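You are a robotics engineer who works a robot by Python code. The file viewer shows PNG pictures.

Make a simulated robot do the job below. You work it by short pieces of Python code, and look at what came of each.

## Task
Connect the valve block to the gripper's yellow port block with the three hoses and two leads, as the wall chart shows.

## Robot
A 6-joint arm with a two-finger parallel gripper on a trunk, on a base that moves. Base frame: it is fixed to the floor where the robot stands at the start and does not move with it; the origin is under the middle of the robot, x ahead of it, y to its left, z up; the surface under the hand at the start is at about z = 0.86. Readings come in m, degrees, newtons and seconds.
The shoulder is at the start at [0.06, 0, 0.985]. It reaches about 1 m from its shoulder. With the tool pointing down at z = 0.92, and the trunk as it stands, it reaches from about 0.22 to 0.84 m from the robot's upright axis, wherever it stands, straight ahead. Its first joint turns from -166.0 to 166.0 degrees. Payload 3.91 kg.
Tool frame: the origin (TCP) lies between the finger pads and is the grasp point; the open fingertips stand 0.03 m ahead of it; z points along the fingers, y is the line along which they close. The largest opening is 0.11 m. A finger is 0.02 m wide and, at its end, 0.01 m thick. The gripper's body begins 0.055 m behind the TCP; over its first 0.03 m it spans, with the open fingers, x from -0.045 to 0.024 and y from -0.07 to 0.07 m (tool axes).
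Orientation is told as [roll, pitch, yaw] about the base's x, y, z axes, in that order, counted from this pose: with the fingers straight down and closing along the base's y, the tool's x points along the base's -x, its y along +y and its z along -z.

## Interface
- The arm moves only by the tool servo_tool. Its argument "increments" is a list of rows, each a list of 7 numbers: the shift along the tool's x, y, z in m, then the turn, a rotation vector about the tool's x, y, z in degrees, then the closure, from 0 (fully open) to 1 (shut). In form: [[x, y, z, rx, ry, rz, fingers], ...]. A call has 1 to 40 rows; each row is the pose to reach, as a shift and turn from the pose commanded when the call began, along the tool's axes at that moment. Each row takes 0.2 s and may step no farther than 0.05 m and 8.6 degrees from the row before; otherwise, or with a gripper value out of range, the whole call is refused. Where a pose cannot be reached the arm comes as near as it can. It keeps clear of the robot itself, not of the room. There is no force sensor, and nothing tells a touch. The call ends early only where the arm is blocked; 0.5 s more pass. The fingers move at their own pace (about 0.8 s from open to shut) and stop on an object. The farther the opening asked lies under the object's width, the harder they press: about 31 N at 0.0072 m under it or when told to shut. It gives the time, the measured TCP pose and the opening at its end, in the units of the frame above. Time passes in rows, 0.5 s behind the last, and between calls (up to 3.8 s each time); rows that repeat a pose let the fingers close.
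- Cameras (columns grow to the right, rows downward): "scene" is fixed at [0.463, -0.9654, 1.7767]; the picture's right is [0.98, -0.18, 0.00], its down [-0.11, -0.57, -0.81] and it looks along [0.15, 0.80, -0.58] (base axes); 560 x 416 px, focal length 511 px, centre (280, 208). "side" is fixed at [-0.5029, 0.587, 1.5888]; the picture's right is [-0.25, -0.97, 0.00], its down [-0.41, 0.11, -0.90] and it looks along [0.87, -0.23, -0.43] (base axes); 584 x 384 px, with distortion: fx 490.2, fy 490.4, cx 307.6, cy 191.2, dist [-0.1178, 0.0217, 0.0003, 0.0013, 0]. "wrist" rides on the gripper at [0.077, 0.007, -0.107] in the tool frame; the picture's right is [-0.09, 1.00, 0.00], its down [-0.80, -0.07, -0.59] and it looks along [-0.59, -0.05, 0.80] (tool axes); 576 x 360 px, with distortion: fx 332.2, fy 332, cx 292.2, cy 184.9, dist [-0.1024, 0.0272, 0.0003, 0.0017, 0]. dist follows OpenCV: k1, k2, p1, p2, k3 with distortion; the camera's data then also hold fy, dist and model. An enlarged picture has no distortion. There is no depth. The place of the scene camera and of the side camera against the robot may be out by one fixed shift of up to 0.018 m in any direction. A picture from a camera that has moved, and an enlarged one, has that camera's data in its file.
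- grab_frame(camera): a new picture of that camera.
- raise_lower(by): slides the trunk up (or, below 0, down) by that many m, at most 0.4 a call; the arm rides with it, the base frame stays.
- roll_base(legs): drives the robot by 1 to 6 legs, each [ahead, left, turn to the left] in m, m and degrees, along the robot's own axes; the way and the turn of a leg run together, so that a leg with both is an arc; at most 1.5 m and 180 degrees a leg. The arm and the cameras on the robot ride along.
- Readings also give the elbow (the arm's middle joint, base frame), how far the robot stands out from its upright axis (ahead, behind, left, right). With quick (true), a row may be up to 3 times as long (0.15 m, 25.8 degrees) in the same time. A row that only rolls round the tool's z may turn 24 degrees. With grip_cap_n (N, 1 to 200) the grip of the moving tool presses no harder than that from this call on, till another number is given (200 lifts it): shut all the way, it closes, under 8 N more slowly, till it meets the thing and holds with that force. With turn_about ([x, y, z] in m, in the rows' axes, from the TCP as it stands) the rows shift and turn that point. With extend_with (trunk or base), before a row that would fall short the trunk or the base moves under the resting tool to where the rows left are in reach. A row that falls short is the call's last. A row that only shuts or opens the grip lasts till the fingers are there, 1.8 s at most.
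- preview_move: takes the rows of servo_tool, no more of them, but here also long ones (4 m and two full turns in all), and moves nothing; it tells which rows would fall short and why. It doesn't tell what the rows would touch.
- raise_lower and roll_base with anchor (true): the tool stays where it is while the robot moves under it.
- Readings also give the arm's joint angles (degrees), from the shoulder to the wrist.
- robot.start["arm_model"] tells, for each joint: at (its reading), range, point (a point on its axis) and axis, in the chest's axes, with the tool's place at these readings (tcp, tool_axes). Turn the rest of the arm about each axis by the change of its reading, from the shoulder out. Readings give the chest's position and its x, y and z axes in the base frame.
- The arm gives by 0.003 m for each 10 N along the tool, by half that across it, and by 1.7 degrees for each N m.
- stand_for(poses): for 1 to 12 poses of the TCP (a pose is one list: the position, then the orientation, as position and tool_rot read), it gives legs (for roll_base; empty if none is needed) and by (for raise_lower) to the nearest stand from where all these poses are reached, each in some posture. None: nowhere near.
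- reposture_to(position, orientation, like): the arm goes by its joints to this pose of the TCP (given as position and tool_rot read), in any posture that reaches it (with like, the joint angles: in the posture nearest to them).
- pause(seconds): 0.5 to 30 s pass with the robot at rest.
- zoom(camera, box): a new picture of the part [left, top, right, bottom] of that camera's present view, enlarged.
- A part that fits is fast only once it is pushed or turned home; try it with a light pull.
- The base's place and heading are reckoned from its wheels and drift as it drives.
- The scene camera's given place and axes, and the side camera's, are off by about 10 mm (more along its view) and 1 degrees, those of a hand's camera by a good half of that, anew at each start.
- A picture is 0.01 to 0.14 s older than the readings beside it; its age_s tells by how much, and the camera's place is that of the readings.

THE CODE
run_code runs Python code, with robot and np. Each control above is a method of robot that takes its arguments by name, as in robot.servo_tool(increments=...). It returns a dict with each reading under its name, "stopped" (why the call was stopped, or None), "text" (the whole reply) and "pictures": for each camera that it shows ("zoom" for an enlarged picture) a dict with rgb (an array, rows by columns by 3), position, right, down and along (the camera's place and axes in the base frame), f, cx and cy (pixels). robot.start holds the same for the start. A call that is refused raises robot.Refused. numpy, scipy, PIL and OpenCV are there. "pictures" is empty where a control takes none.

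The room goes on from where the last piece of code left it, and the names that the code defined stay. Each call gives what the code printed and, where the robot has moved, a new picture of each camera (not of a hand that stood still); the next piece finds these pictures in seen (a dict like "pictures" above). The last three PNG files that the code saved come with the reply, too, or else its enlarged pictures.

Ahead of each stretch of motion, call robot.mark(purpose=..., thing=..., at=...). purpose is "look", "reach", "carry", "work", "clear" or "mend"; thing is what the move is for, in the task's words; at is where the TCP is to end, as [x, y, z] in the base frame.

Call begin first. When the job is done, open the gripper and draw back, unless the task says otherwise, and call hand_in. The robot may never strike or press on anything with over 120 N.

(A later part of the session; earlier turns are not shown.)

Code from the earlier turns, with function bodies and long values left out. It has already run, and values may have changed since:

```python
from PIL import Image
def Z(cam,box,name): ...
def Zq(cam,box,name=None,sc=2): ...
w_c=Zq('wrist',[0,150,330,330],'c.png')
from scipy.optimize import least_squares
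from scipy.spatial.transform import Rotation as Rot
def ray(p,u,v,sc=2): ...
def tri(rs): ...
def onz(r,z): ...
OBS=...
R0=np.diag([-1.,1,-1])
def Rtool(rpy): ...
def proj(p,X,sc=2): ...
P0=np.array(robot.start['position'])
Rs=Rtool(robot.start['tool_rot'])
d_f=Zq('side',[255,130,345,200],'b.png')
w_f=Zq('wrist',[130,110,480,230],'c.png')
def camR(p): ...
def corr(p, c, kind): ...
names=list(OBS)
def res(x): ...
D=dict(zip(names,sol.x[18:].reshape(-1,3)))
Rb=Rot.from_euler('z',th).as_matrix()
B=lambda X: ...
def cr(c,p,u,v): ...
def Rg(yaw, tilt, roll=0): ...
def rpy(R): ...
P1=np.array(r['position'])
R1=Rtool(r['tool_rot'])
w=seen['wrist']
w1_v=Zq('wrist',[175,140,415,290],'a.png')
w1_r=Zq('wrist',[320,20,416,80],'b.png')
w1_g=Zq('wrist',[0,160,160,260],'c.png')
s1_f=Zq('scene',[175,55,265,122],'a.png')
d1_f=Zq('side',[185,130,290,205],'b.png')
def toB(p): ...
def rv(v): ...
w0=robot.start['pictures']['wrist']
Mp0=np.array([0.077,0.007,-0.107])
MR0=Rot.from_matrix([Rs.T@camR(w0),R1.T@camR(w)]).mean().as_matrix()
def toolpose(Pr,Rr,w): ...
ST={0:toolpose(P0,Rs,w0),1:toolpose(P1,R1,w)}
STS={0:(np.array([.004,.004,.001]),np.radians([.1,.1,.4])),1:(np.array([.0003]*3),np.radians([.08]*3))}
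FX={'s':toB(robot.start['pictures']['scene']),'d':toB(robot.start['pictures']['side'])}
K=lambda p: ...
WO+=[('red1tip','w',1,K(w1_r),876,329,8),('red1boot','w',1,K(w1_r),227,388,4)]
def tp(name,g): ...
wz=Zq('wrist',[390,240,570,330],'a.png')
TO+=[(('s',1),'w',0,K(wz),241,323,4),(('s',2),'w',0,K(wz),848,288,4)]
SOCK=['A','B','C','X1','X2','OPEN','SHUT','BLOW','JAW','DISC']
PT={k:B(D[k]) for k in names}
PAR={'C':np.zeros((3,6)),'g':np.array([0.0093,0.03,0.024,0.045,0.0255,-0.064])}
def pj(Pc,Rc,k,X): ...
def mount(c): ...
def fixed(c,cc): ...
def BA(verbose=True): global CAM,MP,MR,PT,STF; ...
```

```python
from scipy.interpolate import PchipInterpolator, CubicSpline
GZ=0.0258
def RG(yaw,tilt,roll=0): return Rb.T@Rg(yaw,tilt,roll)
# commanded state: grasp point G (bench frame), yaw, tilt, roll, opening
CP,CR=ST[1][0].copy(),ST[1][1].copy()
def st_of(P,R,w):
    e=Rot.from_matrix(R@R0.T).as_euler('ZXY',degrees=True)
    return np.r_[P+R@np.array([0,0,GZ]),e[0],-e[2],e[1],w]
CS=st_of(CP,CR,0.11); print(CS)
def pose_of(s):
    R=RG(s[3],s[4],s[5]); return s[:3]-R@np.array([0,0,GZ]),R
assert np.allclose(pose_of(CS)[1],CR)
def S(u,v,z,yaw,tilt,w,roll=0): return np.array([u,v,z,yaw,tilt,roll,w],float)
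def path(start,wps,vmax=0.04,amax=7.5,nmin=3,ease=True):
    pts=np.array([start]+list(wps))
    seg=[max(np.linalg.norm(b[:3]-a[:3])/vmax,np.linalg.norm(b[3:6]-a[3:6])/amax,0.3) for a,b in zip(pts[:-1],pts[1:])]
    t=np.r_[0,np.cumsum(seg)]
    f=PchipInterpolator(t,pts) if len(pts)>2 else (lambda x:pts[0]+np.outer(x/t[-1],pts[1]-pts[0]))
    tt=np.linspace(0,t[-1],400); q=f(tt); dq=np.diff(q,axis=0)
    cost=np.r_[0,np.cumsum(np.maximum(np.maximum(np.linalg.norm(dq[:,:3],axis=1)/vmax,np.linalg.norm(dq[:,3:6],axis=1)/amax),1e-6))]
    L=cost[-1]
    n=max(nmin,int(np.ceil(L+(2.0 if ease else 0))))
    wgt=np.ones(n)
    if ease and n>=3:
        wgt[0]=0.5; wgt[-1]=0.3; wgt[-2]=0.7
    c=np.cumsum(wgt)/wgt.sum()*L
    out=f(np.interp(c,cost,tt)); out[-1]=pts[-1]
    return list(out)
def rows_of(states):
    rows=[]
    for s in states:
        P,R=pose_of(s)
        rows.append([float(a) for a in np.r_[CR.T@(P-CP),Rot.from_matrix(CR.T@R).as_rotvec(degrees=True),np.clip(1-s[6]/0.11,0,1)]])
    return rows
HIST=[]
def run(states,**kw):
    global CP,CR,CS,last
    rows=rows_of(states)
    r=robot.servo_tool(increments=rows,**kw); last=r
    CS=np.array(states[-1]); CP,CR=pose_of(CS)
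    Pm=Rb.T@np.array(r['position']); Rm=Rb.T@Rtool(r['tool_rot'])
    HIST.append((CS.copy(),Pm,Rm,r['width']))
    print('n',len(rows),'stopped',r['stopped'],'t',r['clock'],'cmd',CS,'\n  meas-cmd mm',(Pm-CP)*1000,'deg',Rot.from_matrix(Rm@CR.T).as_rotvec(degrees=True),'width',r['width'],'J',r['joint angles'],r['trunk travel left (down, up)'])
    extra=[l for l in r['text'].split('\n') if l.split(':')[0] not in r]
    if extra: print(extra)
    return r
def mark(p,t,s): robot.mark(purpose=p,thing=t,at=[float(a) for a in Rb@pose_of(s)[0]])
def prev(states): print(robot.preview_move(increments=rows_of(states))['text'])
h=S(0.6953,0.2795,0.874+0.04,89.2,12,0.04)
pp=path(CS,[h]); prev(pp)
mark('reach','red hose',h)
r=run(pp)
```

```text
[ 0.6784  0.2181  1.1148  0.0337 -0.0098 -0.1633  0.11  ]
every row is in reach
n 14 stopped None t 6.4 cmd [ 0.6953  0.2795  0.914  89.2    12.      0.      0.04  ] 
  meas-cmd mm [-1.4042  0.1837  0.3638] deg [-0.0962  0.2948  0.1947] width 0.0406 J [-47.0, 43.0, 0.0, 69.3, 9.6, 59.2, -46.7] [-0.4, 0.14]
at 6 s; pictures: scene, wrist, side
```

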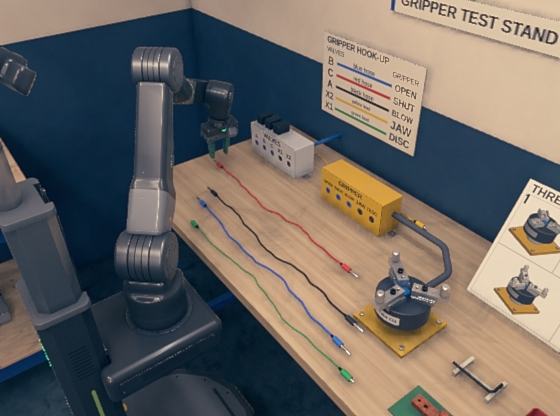

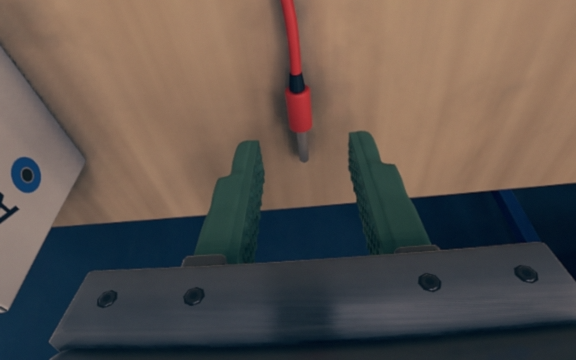

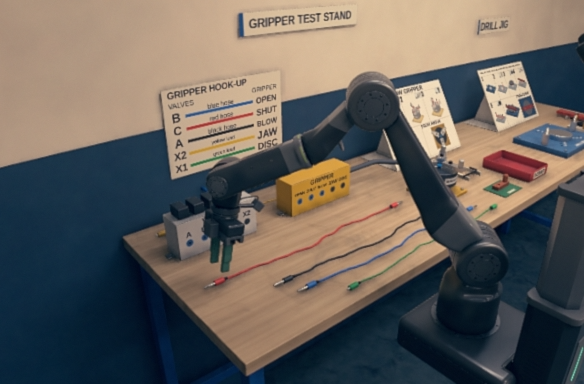

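```python
from PIL import ImageDraw
ST[2]=(CP.copy(),CR.copy()); STS[2]=(np.array([.0005]*3),np.radians([.15]*3))
def camnow(c):
    return (CP+CR@MP,CR@MR) if c=='w' else CAM[c]
def V(cam,box,name,pts=None,lines=None):
    p=robot.zoom(camera={'w':'wrist','s':'scene','d':'side'}[cam],box=[int(round(b)) for b in box])['pictures']['zoom']
    im=Image.fromarray(p['rgb']); im=im.resize((im.width*2,im.height*2),Image.BICUBIC); dr=ImageDraw.Draw(im)
    Pc,Rc=camnow(cam); p['K']=K(p); p['cam']=(Pc.copy(),Rc.copy()); p['big']=np.array(im)
    for k,X in (pts or {}).items():
        u,v=pj(Pc,Rc,p['K'],X)
        if -50<u<im.width+50 and -50<v<im.height+50:
            dr.line([u-6,v,u+6,v],fill=(0,255,255));dr.line([u,v-6,u,v+6],fill=(0,255,255)); print(name,k,np.round([u,v],1))
    for a,b in (lines or []):
        dr.line([*pj(Pc,Rc,p['K'],a),*pj(Pc,Rc,p['K'],b)],fill=(255,255,0))
    im.save(name); return p
def fpts(w):
    g=PAR['g']; return {f'f{sx}{sy}':CP+CR@np.array([g[0]*sx,w/2*sy,g[1]]) for sx in(1,-1) for sy in(1,-1)}
w2=V('w',[205,55,397,175],'a.png',{**{k:PT[k] for k in('red1tip','red1boot')},**fpts(0.04)})
w2b=V('w',[0,120,160,220],'b.png',{k:PT[k] for k in('A','v_bl')})
d2=V('d',[185,232,283,296],'c.png',{**{k:PT[k] for k in('red1tip','red1boot')},**fpts(0.04)})
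```

```text
a.png red1tip [610.1 635.6]
a.png red1boot [563.7 112.7]
a.png f11 [848.1 469.7]
a.png f1-1 [335.8 514. ]
a.png f-11 [847.8 670. ]
a.png f-1-1 [370.  708.3]
b.png A [174.1 409.8]
b.png v_bl [625.7 313.5]
c.png red1tip [236.6 663.4]
c.png red1boot [506.1 546.4]
c.png f11 [491.5 470.3]
c.png f1-1 [391.1 383.9]
c.png f-11 [410.7 487.7]
c.png f-1-1 [311.2 400. ]
at 6 s; pictures: a.png, b.png, c.png
```

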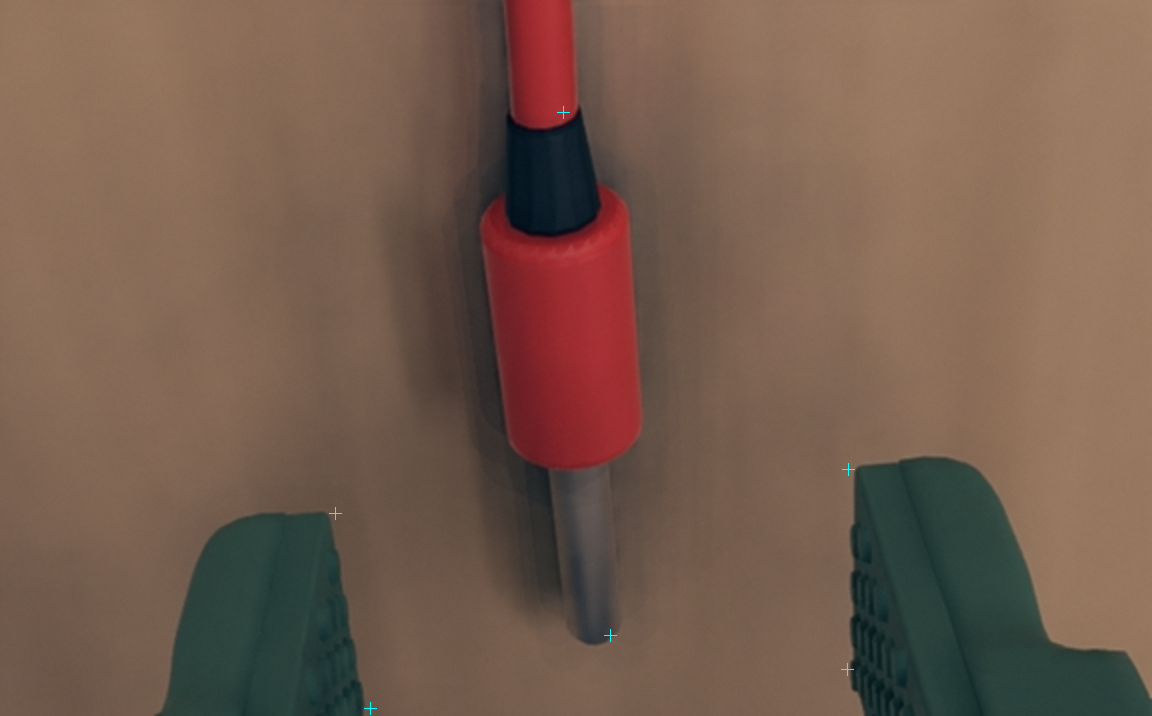

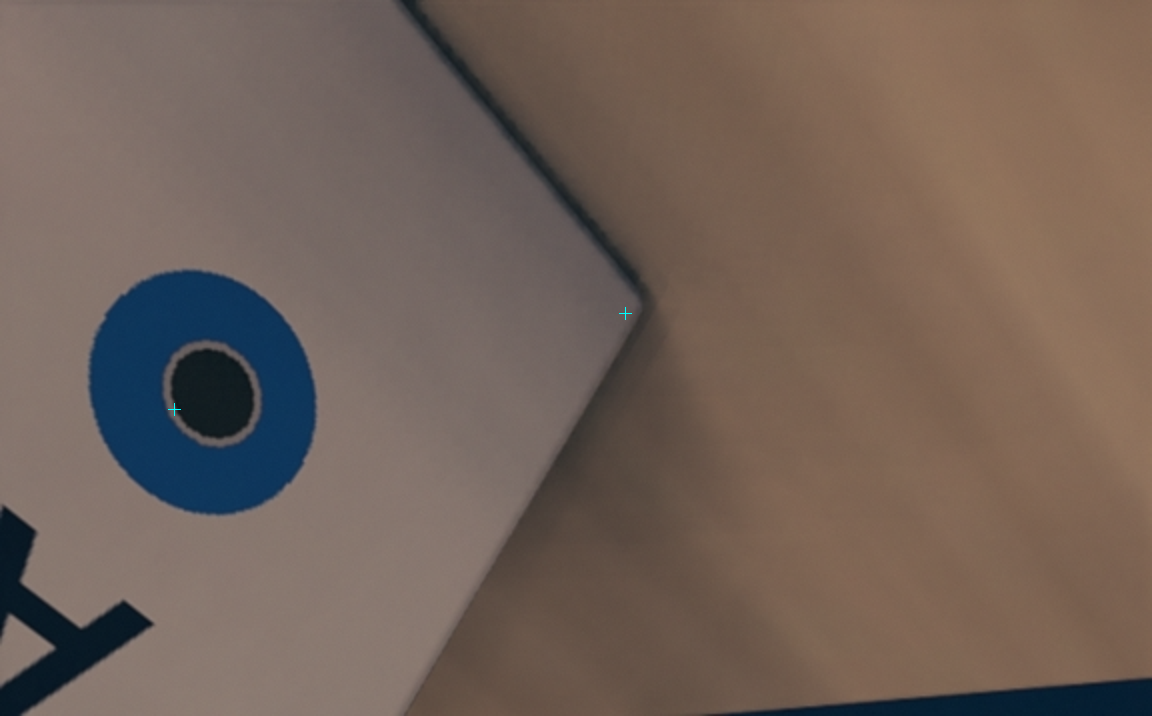

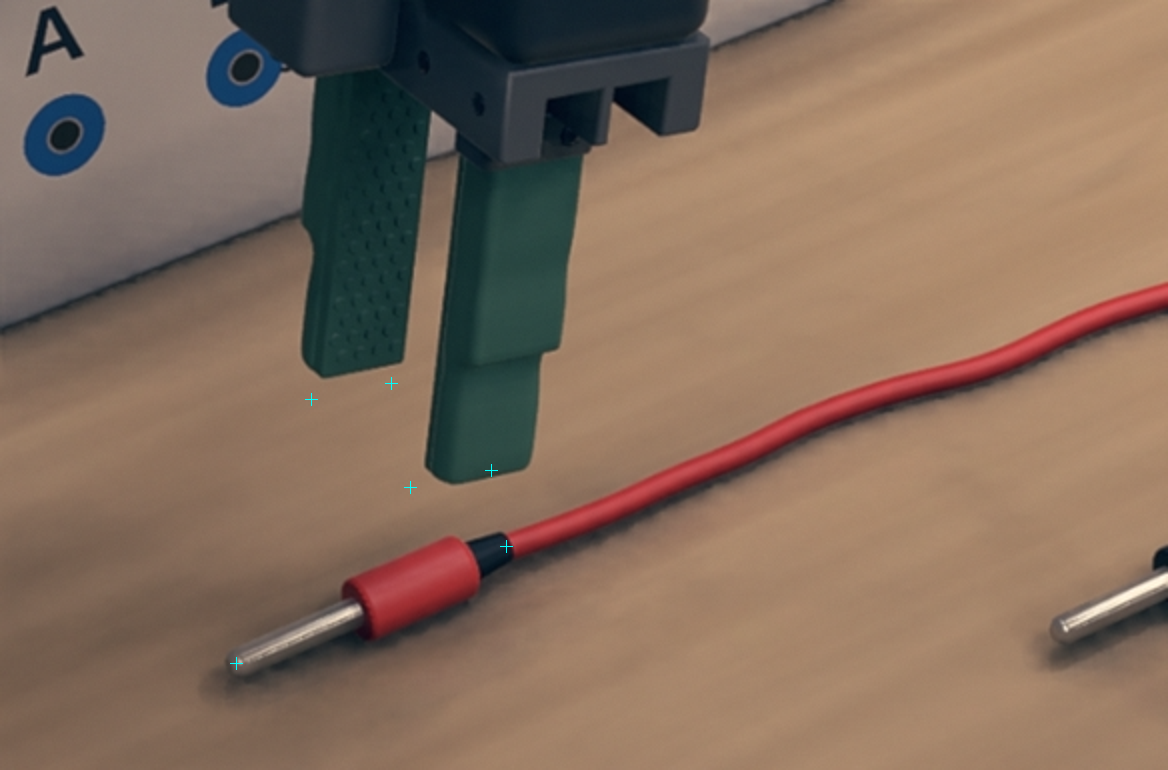

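```python
s2=V('s',[180,105,270,175],'a.png',{**{k:PT[k] for k in('red1tip','red1boot')},**fpts(0.04)})
def tp(name,g):
    if name[0]=='f': return np.array([g[0]*name[1],((name[3] if len(name)>3 else 0.1101)/2+0.0004)*name[2],g[1]])
    return np.array([g[2],(g[3] if abs(name[1])==2 else g[4])*np.sign(name[1]),g[5]])
WO+=[('A','w',2,w2b['K'],212,394,2.5),('v_bl','w',2,w2b['K'],648,303,8),('red1tip','w',2,w2['K'],593,624,6),('red1boot','w',2,w2['K'],543,111,4)]
TO+=[(('f',1,1,0.0403),'w',2,w2['K'],856,467,3),(('f',1,-1,0.0403),'w',2,w2['K'],328,513,3),
     (('f',1,-1,0.0403),'d',2,d2['K'],403,361,2),(('f',-1,-1,0.0403),'d',2,d2['K'],324,378,2),(('f',-1,1,0.0403),'d',2,d2['K'],426,466,2.5)]
s=BA()
for k in ['A','X2','OPEN','DISC','v_bl','v_tl','red1tip','red1boot','red2boot']: print(k,PT[k])
```

```text
a.png red1tip [425.7 655.1]
a.png red1boot [536.2 745.9]
a.png f11 [440.2 640.7]
a.png f1-1 [565.9 596.8]
a.png f-11 [406.5 602.1]
a.png f-1-1 [531.9 558.8]
rms 0.48383839527833444 
cam [[-0.0104  0.0039  0.0257]
 [ 0.0017  0.0106  0.0001]
 [-0.0052 -0.0045 -0.0014]] [[-0.0955 -0.9615  0.4641]
 [ 0.0717 -0.5322 -0.0625]
 [-0.0841 -0.4598  0.4089]] 
mount [ 0.0819  0.0022 -0.1054] g [ 0.0094  0.0299  0.0229  0.0457  0.0251 -0.0632]
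st 0 [-0.6483 -1.5805 -0.2222] [-0.0384 -0.0003  0.1744]
st 1 [ 0.1103  0.2172 -0.1586] [-0.019   0.0139  0.0086]
st 2 [-0.319  -1.5102  1.151 ] [-0.0185 -0.0176 -0.0736]
  big ('blk1boot', 'd', 0) [-2.8361 -0.4288]
A [0.8476 0.2781 0.9065]
X2 [0.8483 0.0952 0.9065]
OPEN [ 0.849  -0.1     0.9065]
DISC [ 0.8494 -0.283   0.9066]
v_bl [0.8488 0.3098 0.8634]
v_tl [0.8484 0.3097 0.97  ]
red1tip [0.6971 0.3234 0.8686]
red1boot [0.6962 0.2599 0.8687]
red2boot [ 0.6911 -0.3359  0.8687]
at 6 s; pictures: a.png
```

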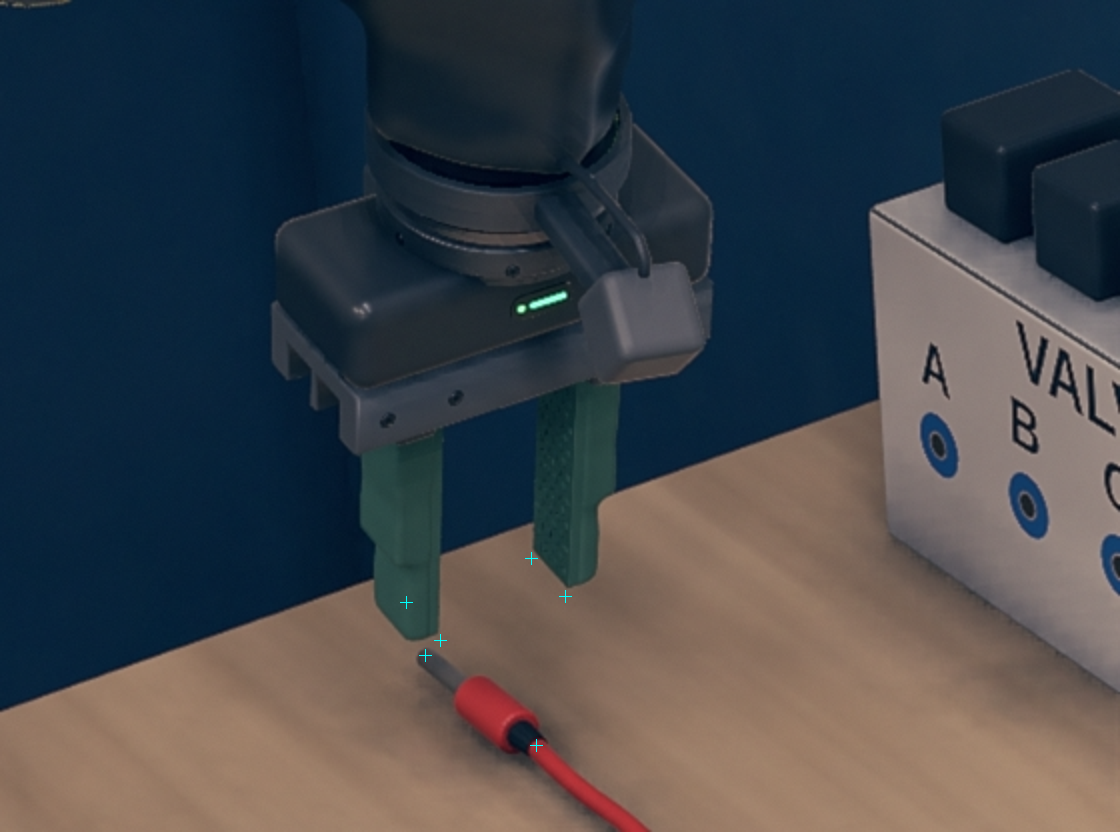

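```python
TO+=[(('f',1,-1,0.0403),'s',2,s2['K'],570,587,2),(('f',-1,-1,0.0403),'s',2,s2['K'],534,550,2),(('f',1,1,0.0403),'s',2,s2['K'],439,634,3),(('s',2),'s',2,s2['K'],388,420,1.5),(('s',1),'s',2,s2['K'],455,398,1.5)]
for k in (1,2): STS[k]=(np.array([.001]*3),np.radians([.2]*3))
s=BA()
for k in ['A','X2','OPEN','DISC','v_bl','v_tl','red1tip','red1boot','red2boot']: print(k,PT[k])
w=seen['wrist']; Pw,Rw=toolpose(np.array(last['position']),Rtool(last['tool_rot']),w); print((Pw-CP)*1000)
print(last['text'])
```

```text
rms 0.44498724128764977 
cam [[-0.012   0.0028  0.0311]
 [-0.0005  0.0112  0.0033]
 [-0.0052 -0.0047 -0.0011]] [[-0.0876 -0.9473  0.4773]
 [ 0.0896 -0.478  -0.0532]
 [-0.116  -0.4636  0.4199]] 
mount [ 0.0819  0.0022 -0.1051] g [ 0.0094  0.0299  0.0231  0.0455  0.025  -0.0631]
st 0 [-0.2357 -0.4178 -0.4603] [-0.0487  0.0244  0.1444]
st 1 [ 0.332   1.0655 -0.4263] [-0.05    0.0511 -0.0252]
st 2 [-0.2852 -1.1294  1.7761] [ 0.0113  0.0216 -0.003 ]
  big ('blk1boot', 'd', 0) [-2.8073 -0.4183]
A [0.847  0.2785 0.9072]
X2 [0.8477 0.0962 0.9072]
OPEN [ 0.8482 -0.0984  0.9072]
DISC [ 0.8485 -0.2808  0.9074]
v_bl [0.8482 0.31   0.8643]
v_tl [0.8478 0.31   0.9705]
red1tip [0.697  0.3237 0.8694]
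red1boot [0.6961 0.2604 0.8695]
red2boot [ 0.6908 -0.3335  0.8695]
[-1.1895  0.2447 -0.2153]
clock: 6.4
position: [0.5027, 0.5513, 0.9396]
tool_rot: [0.3, -11.9, 115.4]
width: 0.0406
joint angles: [-47.0, 43.0, 0.0, 69.3, 9.6, 59.2, -46.7]
elbow: [0.3703, 0.2315, 1.3345]
joints allow a turn about the tool's z of: [220.0, -120.0]
trunk travel left (down, up): [-0.4, 0.14]
robot x, y, heading: [0.2437, -0.0391, 26.2]
stands out: [0.551, 0.28, 0.471, 0.28]
chest position: [0.2411, -0.0373, 0.9843]
chest axes: [[0.8981, 0.4398, -0.0008], [-0.4398, 0.8981, -0.0014], [0.0002, 0.0016, 1.0]]
at 6 s; pictures: none, as the robot has not moved
```

```python
def rayp(p,u,v):
    Pc,Rc=p['cam']; k=p['K']; d=Rc@np.array([(u-k[1])/k[0],(v-k[2])/k[0],1.]); return Pc,d/np.linalg.norm(d)
w2['cam']=camnow('w')
for nm,u,v in [('boot',543,111),('rear',553,205),('front',575,430),('tip',593,624),('L',484,240),('R',629,225)]: print(nm,onz(rayp(w2,u,v),0.8677))
HOSE=dict(r=0.007,L=0.026,boot=0.009,pin=0.029,pr=0.003)
def plug_lines(F,a,M=None):
    # F: centre of the barrel's front face, a: direction of the pin
    M=M or HOSE; a=a/np.linalg.norm(a); e1=np.cross(a,[0,0,1.]);e1/=np.linalg.norm(e1);e2=np.cross(a,e1); L=[]
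    for s,r in [(0,M['r']),(-M['L'],M['r']),(-M['L']-M['boot'],0.0032),(M['pin']-0.001,M['pr'])]:
        c=[F+a*s+r*(np.cos(t)*e1+np.sin(t)*e2) for t in np.linspace(0,2*np.pi,25)]
        L+=list(zip(c[:-1],c[1:]))
    for sg in(1,-1):
        L.append((F+sg*e1*M['r'],F-a*M['L']+sg*e1*M['r'])); L.append((F+sg*e1*M['pr'],F+a*(M['pin']-.001)+sg*e1*M['pr']))
    return L
def over(p,name,lines=(),pts=()):
    im=Image.fromarray(p['big']); dr=ImageDraw.Draw(im); Pc,Rc=p['cam']
    for a,b in lines: dr.line([*pj(Pc,Rc,p['K'],a),*pj(Pc,Rc,p['K'],b)],fill=(255,255,0))
    for X in pts:
        u,v=pj(Pc,Rc,p['K'],X); dr.line([u-6,v,u+6,v],fill=(0,255,255));dr.line([u,v-6,u,v+6],fill=(0,255,255))
    im.save(name)
b_=onz(rayp(w2,543,111),0.8677); t_=onz(rayp(w2,593,624),0.8677); a_=(t_-b_)/np.linalg.norm(t_-b_)
over(w2,'a.png',plug_lines(b_+a_*0.035,a_))
```

```text
boot [0.6968 0.2613 0.8677]
rear [0.6969 0.2708 0.8677]
front [0.6972 0.297  0.8677]
tip [0.6977 0.3247 0.8677]
L [0.7036 0.2737 0.8677]
R [0.69   0.2738 0.8677]
at 6 s; pictures: a.png
```

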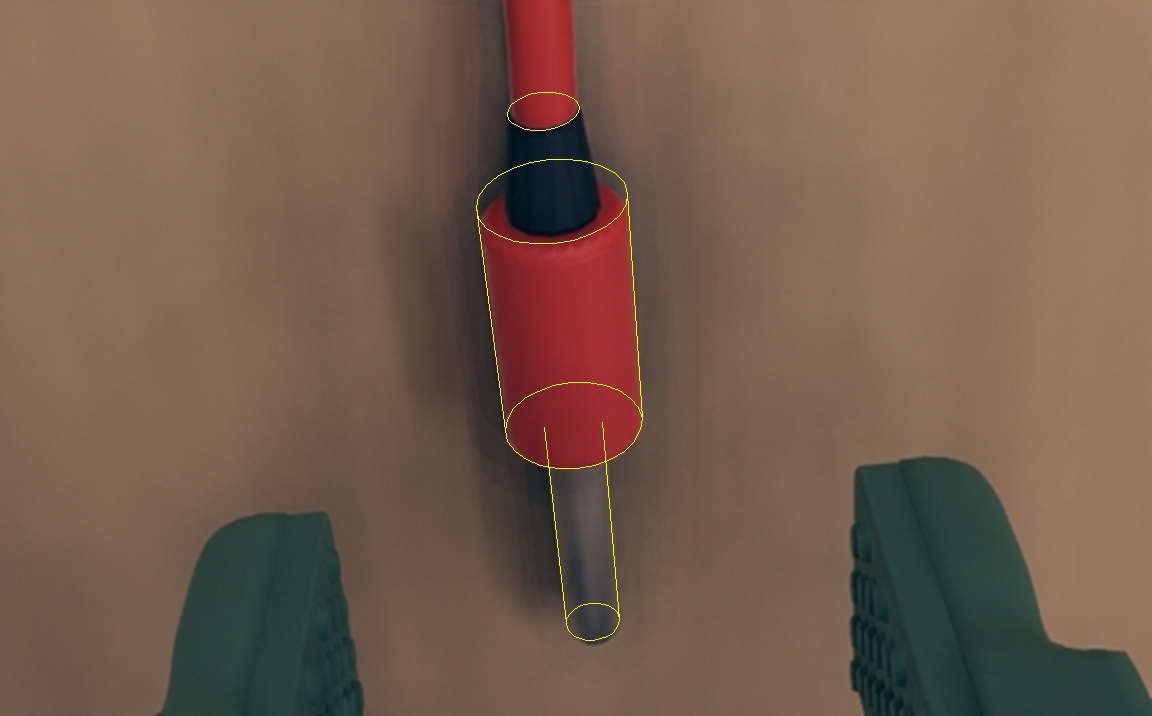

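```python
g=S(0.6971,0.2825,0.8680,89.3,12,0.026)
pp=path(CS,[g],vmax=0.025)
gs=g.copy(); gs[6]=0
mark('reach','red hose',g)
r=run(pp+[gs])
w3=V('w',[225,85,385,225],'a.png',fpts(0.0137))
d3=V('d',[185,240,283,304],'b.png',fpts(0.0137))
s3=V('s',[185,125,265,185],'c.png',fpts(0.0137))
```

```text
n 5 stopped None t 8.0 cmd [ 0.6971  0.2825  0.868  89.3    12.      0.      0.    ] 
  meas-cmd mm [-2.5583 -1.0216  0.0638] deg [0.3011 0.0944 0.1537] width 0.0125 J [-47.0, 46.6, 0.0, 71.2, 10.4, 53.4, -47.9] [-0.4, 0.14]
a.png f11 [642.5 259.8]
a.png f1-1 [491.5 272.8]
a.png f-11 [652.4 432.1]
a.png f-1-1 [511.6 443.4]
b.png f11 [467.5 520. ]
b.png f1-1 [433.9 489.9]
b.png f-11 [388.5 538.5]
b.png f-1-1 [355.1 508. ]
c.png f11 [485.1 604.2]
c.png f1-1 [533.9 586.5]
c.png f-11 [446.1 559.2]
c.png f-1-1 [494.8 541.8]
at 8 s; pictures: scene, wrist, side, a.png, b.png, c.png
```

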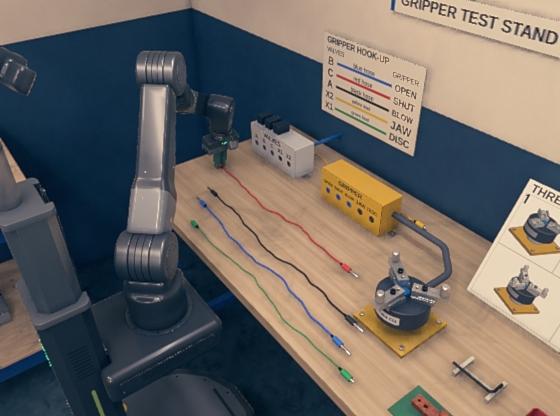

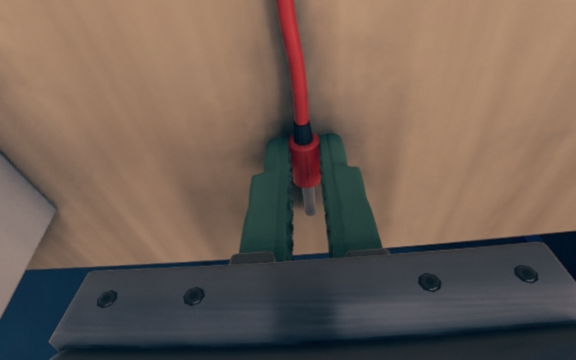

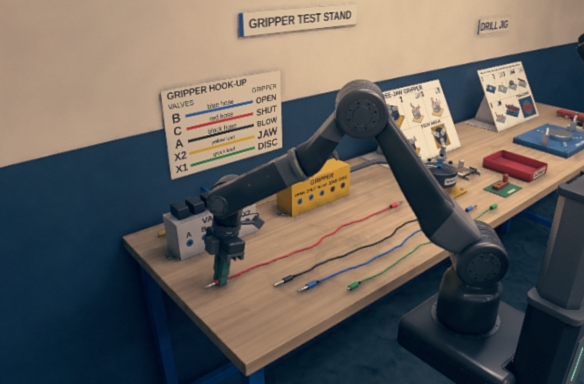

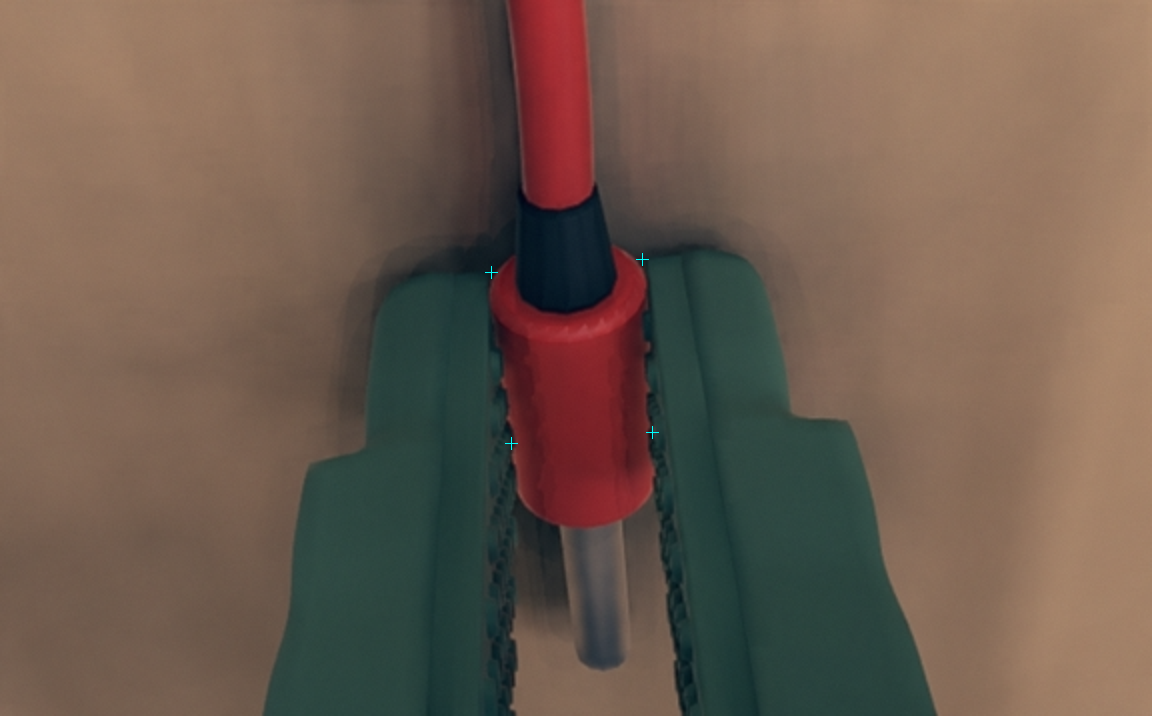

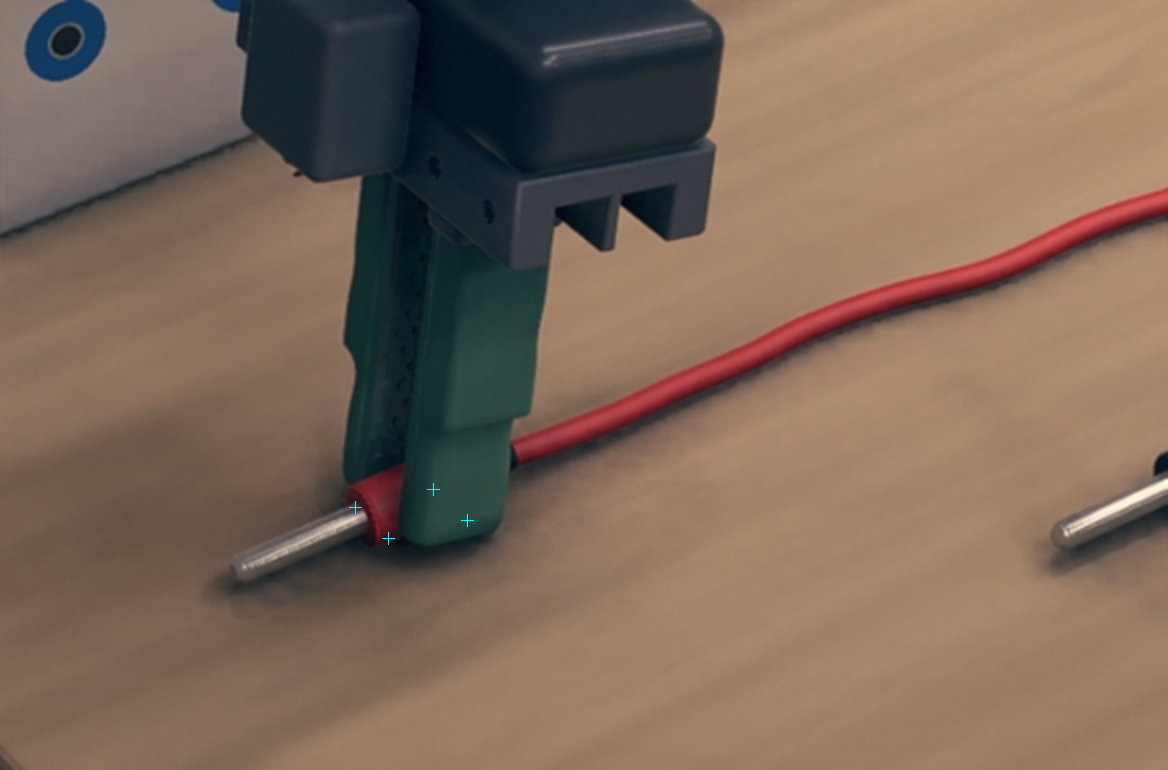

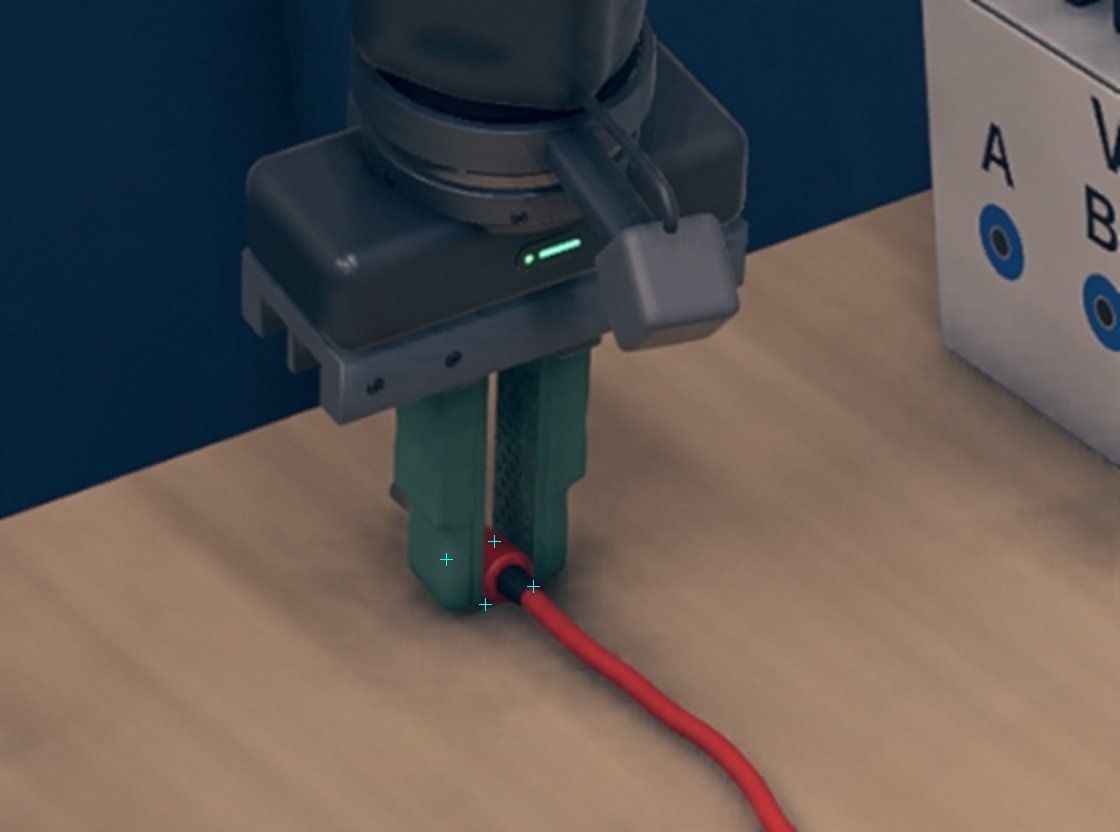

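```python
pre=S(0.847-0.0435-0.015,PT['C'][1],0.9058,0,12,0)
via=S(0.702,0.275,0.895,82,12,0)
via2=S(0.755,0.205,0.910,20,12,0)
pp=path(CS,[via,via2,pre],vmax=0.03)
mark('carry','red hose',pre)
r=run(pp)
ST[4]=(CP.copy(),CR.copy()); STS[4]=(np.array([.001]*3),np.radians([.2]*3))
SK=lambda:{k:PT[k] for k in SOCK}
w4=V('w',[170,110,450,285],'a.png',SK())
d4=V('d',[160,190,280,280],'b.png',{**SK(),**fpts(0.0137)})
s4=V('s',[215,115,315,190],'c.png',{**SK(),**fpts(0.0137)})
```

```text
n 15 stopped None t 11.5 cmd [ 0.7885  0.1874  0.9058  0.     12.      0.      0.    ] 
  meas-cmd mm [-0.6639 -1.7174  1.5638] deg [0.0978 0.2    0.0532] width 0.0126 J [-40.5, 44.9, 0.0, 70.8, -9.3, 55.5, 45.3] [-0.4, 0.14]
a.png B [890.4 468.9]
a.png C [580.4 491. ]
a.png X1 [279.  512.5]
a.png X2 [-14.  533.4]
b.png A [330.6 449.6]
b.png B [460.6 400.5]
b.png C [585.5 353.3]
b.png X1 [705.5 308. ]
b.png X2 [820.8 264.4]
b.png f11 [680.5 463.6]
b.png f1-1 [717.9 448.6]
b.png f-11 [648.2 429.5]
b.png f-1-1 [685.5 414.9]
c.png A [470.  304.6]
c.png B [553.5 360.6]
c.png C [639.9 418.6]
c.png X1 [729.5 478.6]
c.png X2 [822.3 540.9]
c.png f11 [443.8 500. ]
c.png f1-1 [469.5 518.5]
c.png f-11 [494.1 469.5]
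c.png f-1-1 [520.1 487.9]
at 11 s; pictures: scene, wrist, side, a.png, b.png, c.png
```

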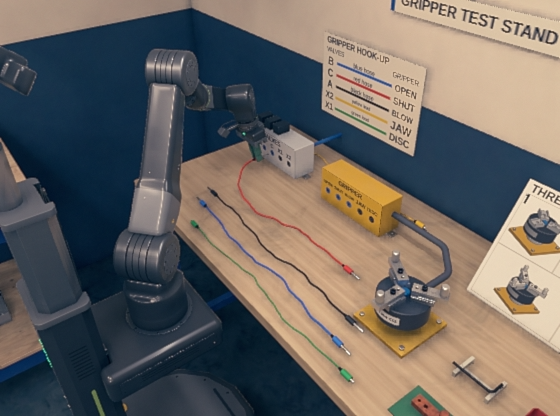

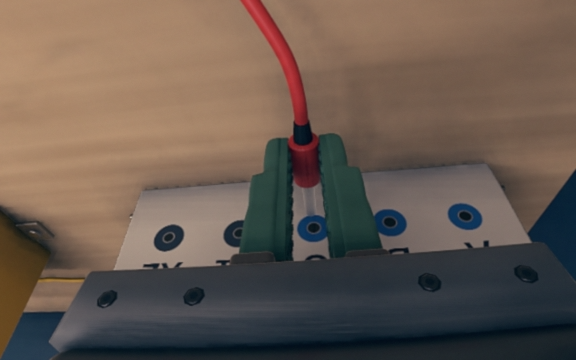

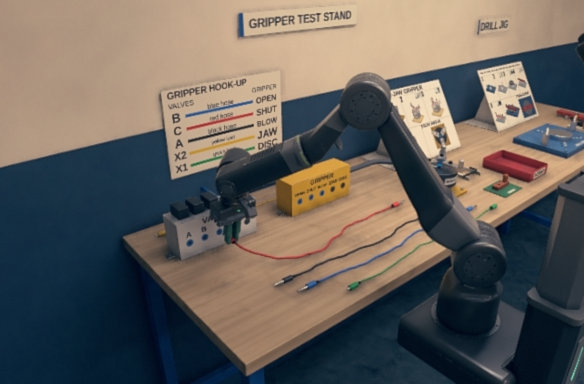

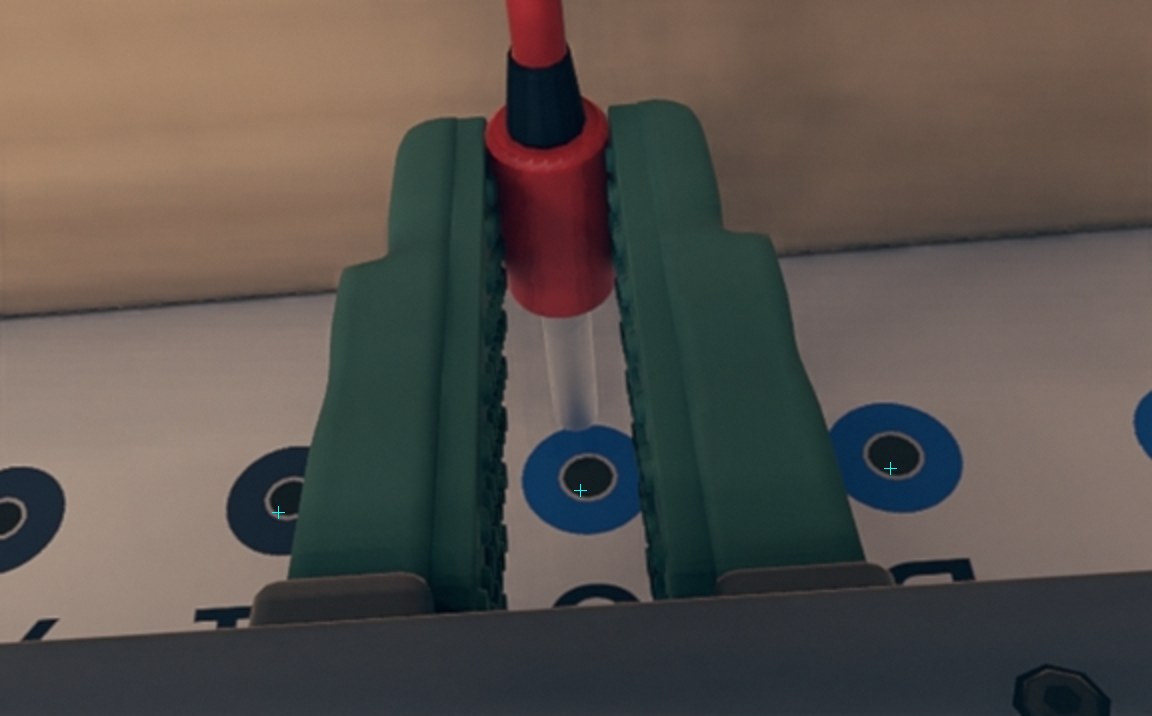

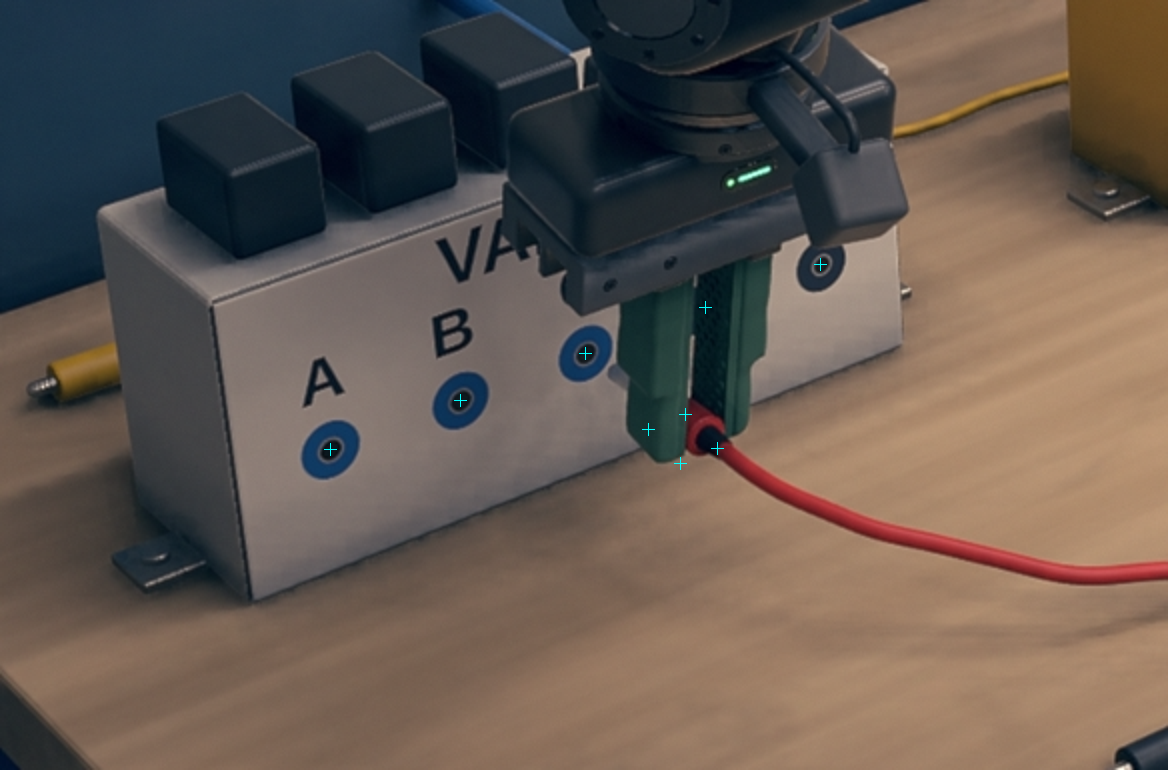

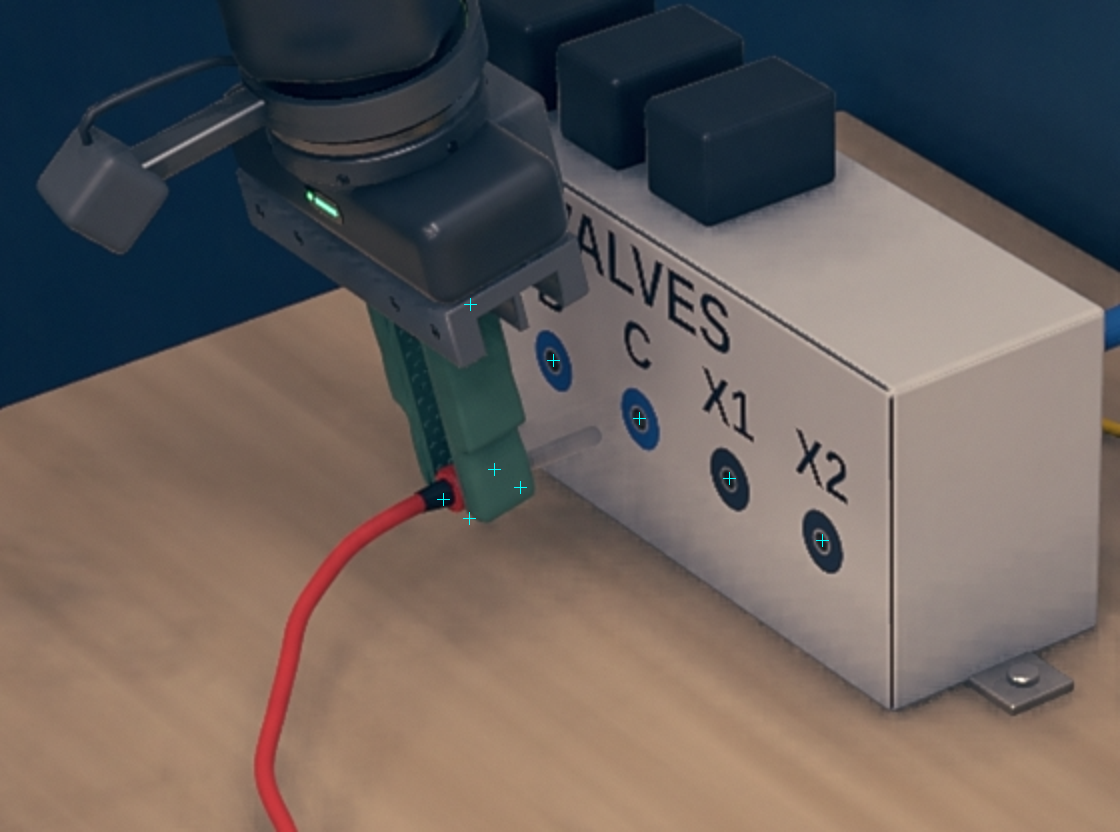

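```python
def around(cam,X,half):
    Pc,Rc=camnow(cam); p=robot.start['pictures'][{'w':'wrist','s':'scene','d':'side'}[cam]]
    d=Rc.T@(np.array(X)-Pc); x,y=d[0]/d[2],d[1]/d[2]
    if 'dist' in p:
        r2=x*x+y*y; k=1+p['dist'][0]*r2+p['dist'][1]*r2*r2; x*=k;y*=k
    u,v=p['cx']+p['f']*x,p['cy']+p['f']*y; H,W=p['rgb'].shape[:2]; hh=half*H/W
    u=np.clip(u,half,W-half); v=np.clip(v,hh,H-hh)
    return [u-half,v-hh,u+half,v+hh]
Xc=PT['C']-[0.02,0,0]
d4z=V('d',around('d',Xc,22),'a.png',SK())
s4z=V('s',around('s',Xc,22),'b.png',SK())
w4w=V('w',[120,130,520,330],'c.png',SK())
```

```text
a.png B [106.1 457.4]
a.png C [493.7 310.9]
a.png X1 [866.2 170.2]
b.png A [305.2 112.5]
b.png B [494.9 239.8]
b.png C [691.3 371.6]
b.png X1 [894.7 508.1]
b.png X2 [1105.7  649.6]
c.png A [978.2 322.6]
c.png B [759.5 338.2]
c.png C [547.  353.4]
c.png X1 [340.5 368.1]
c.png X2 [139.8 382.4]
at 11 s; pictures: a.png, b.png, c.png
```

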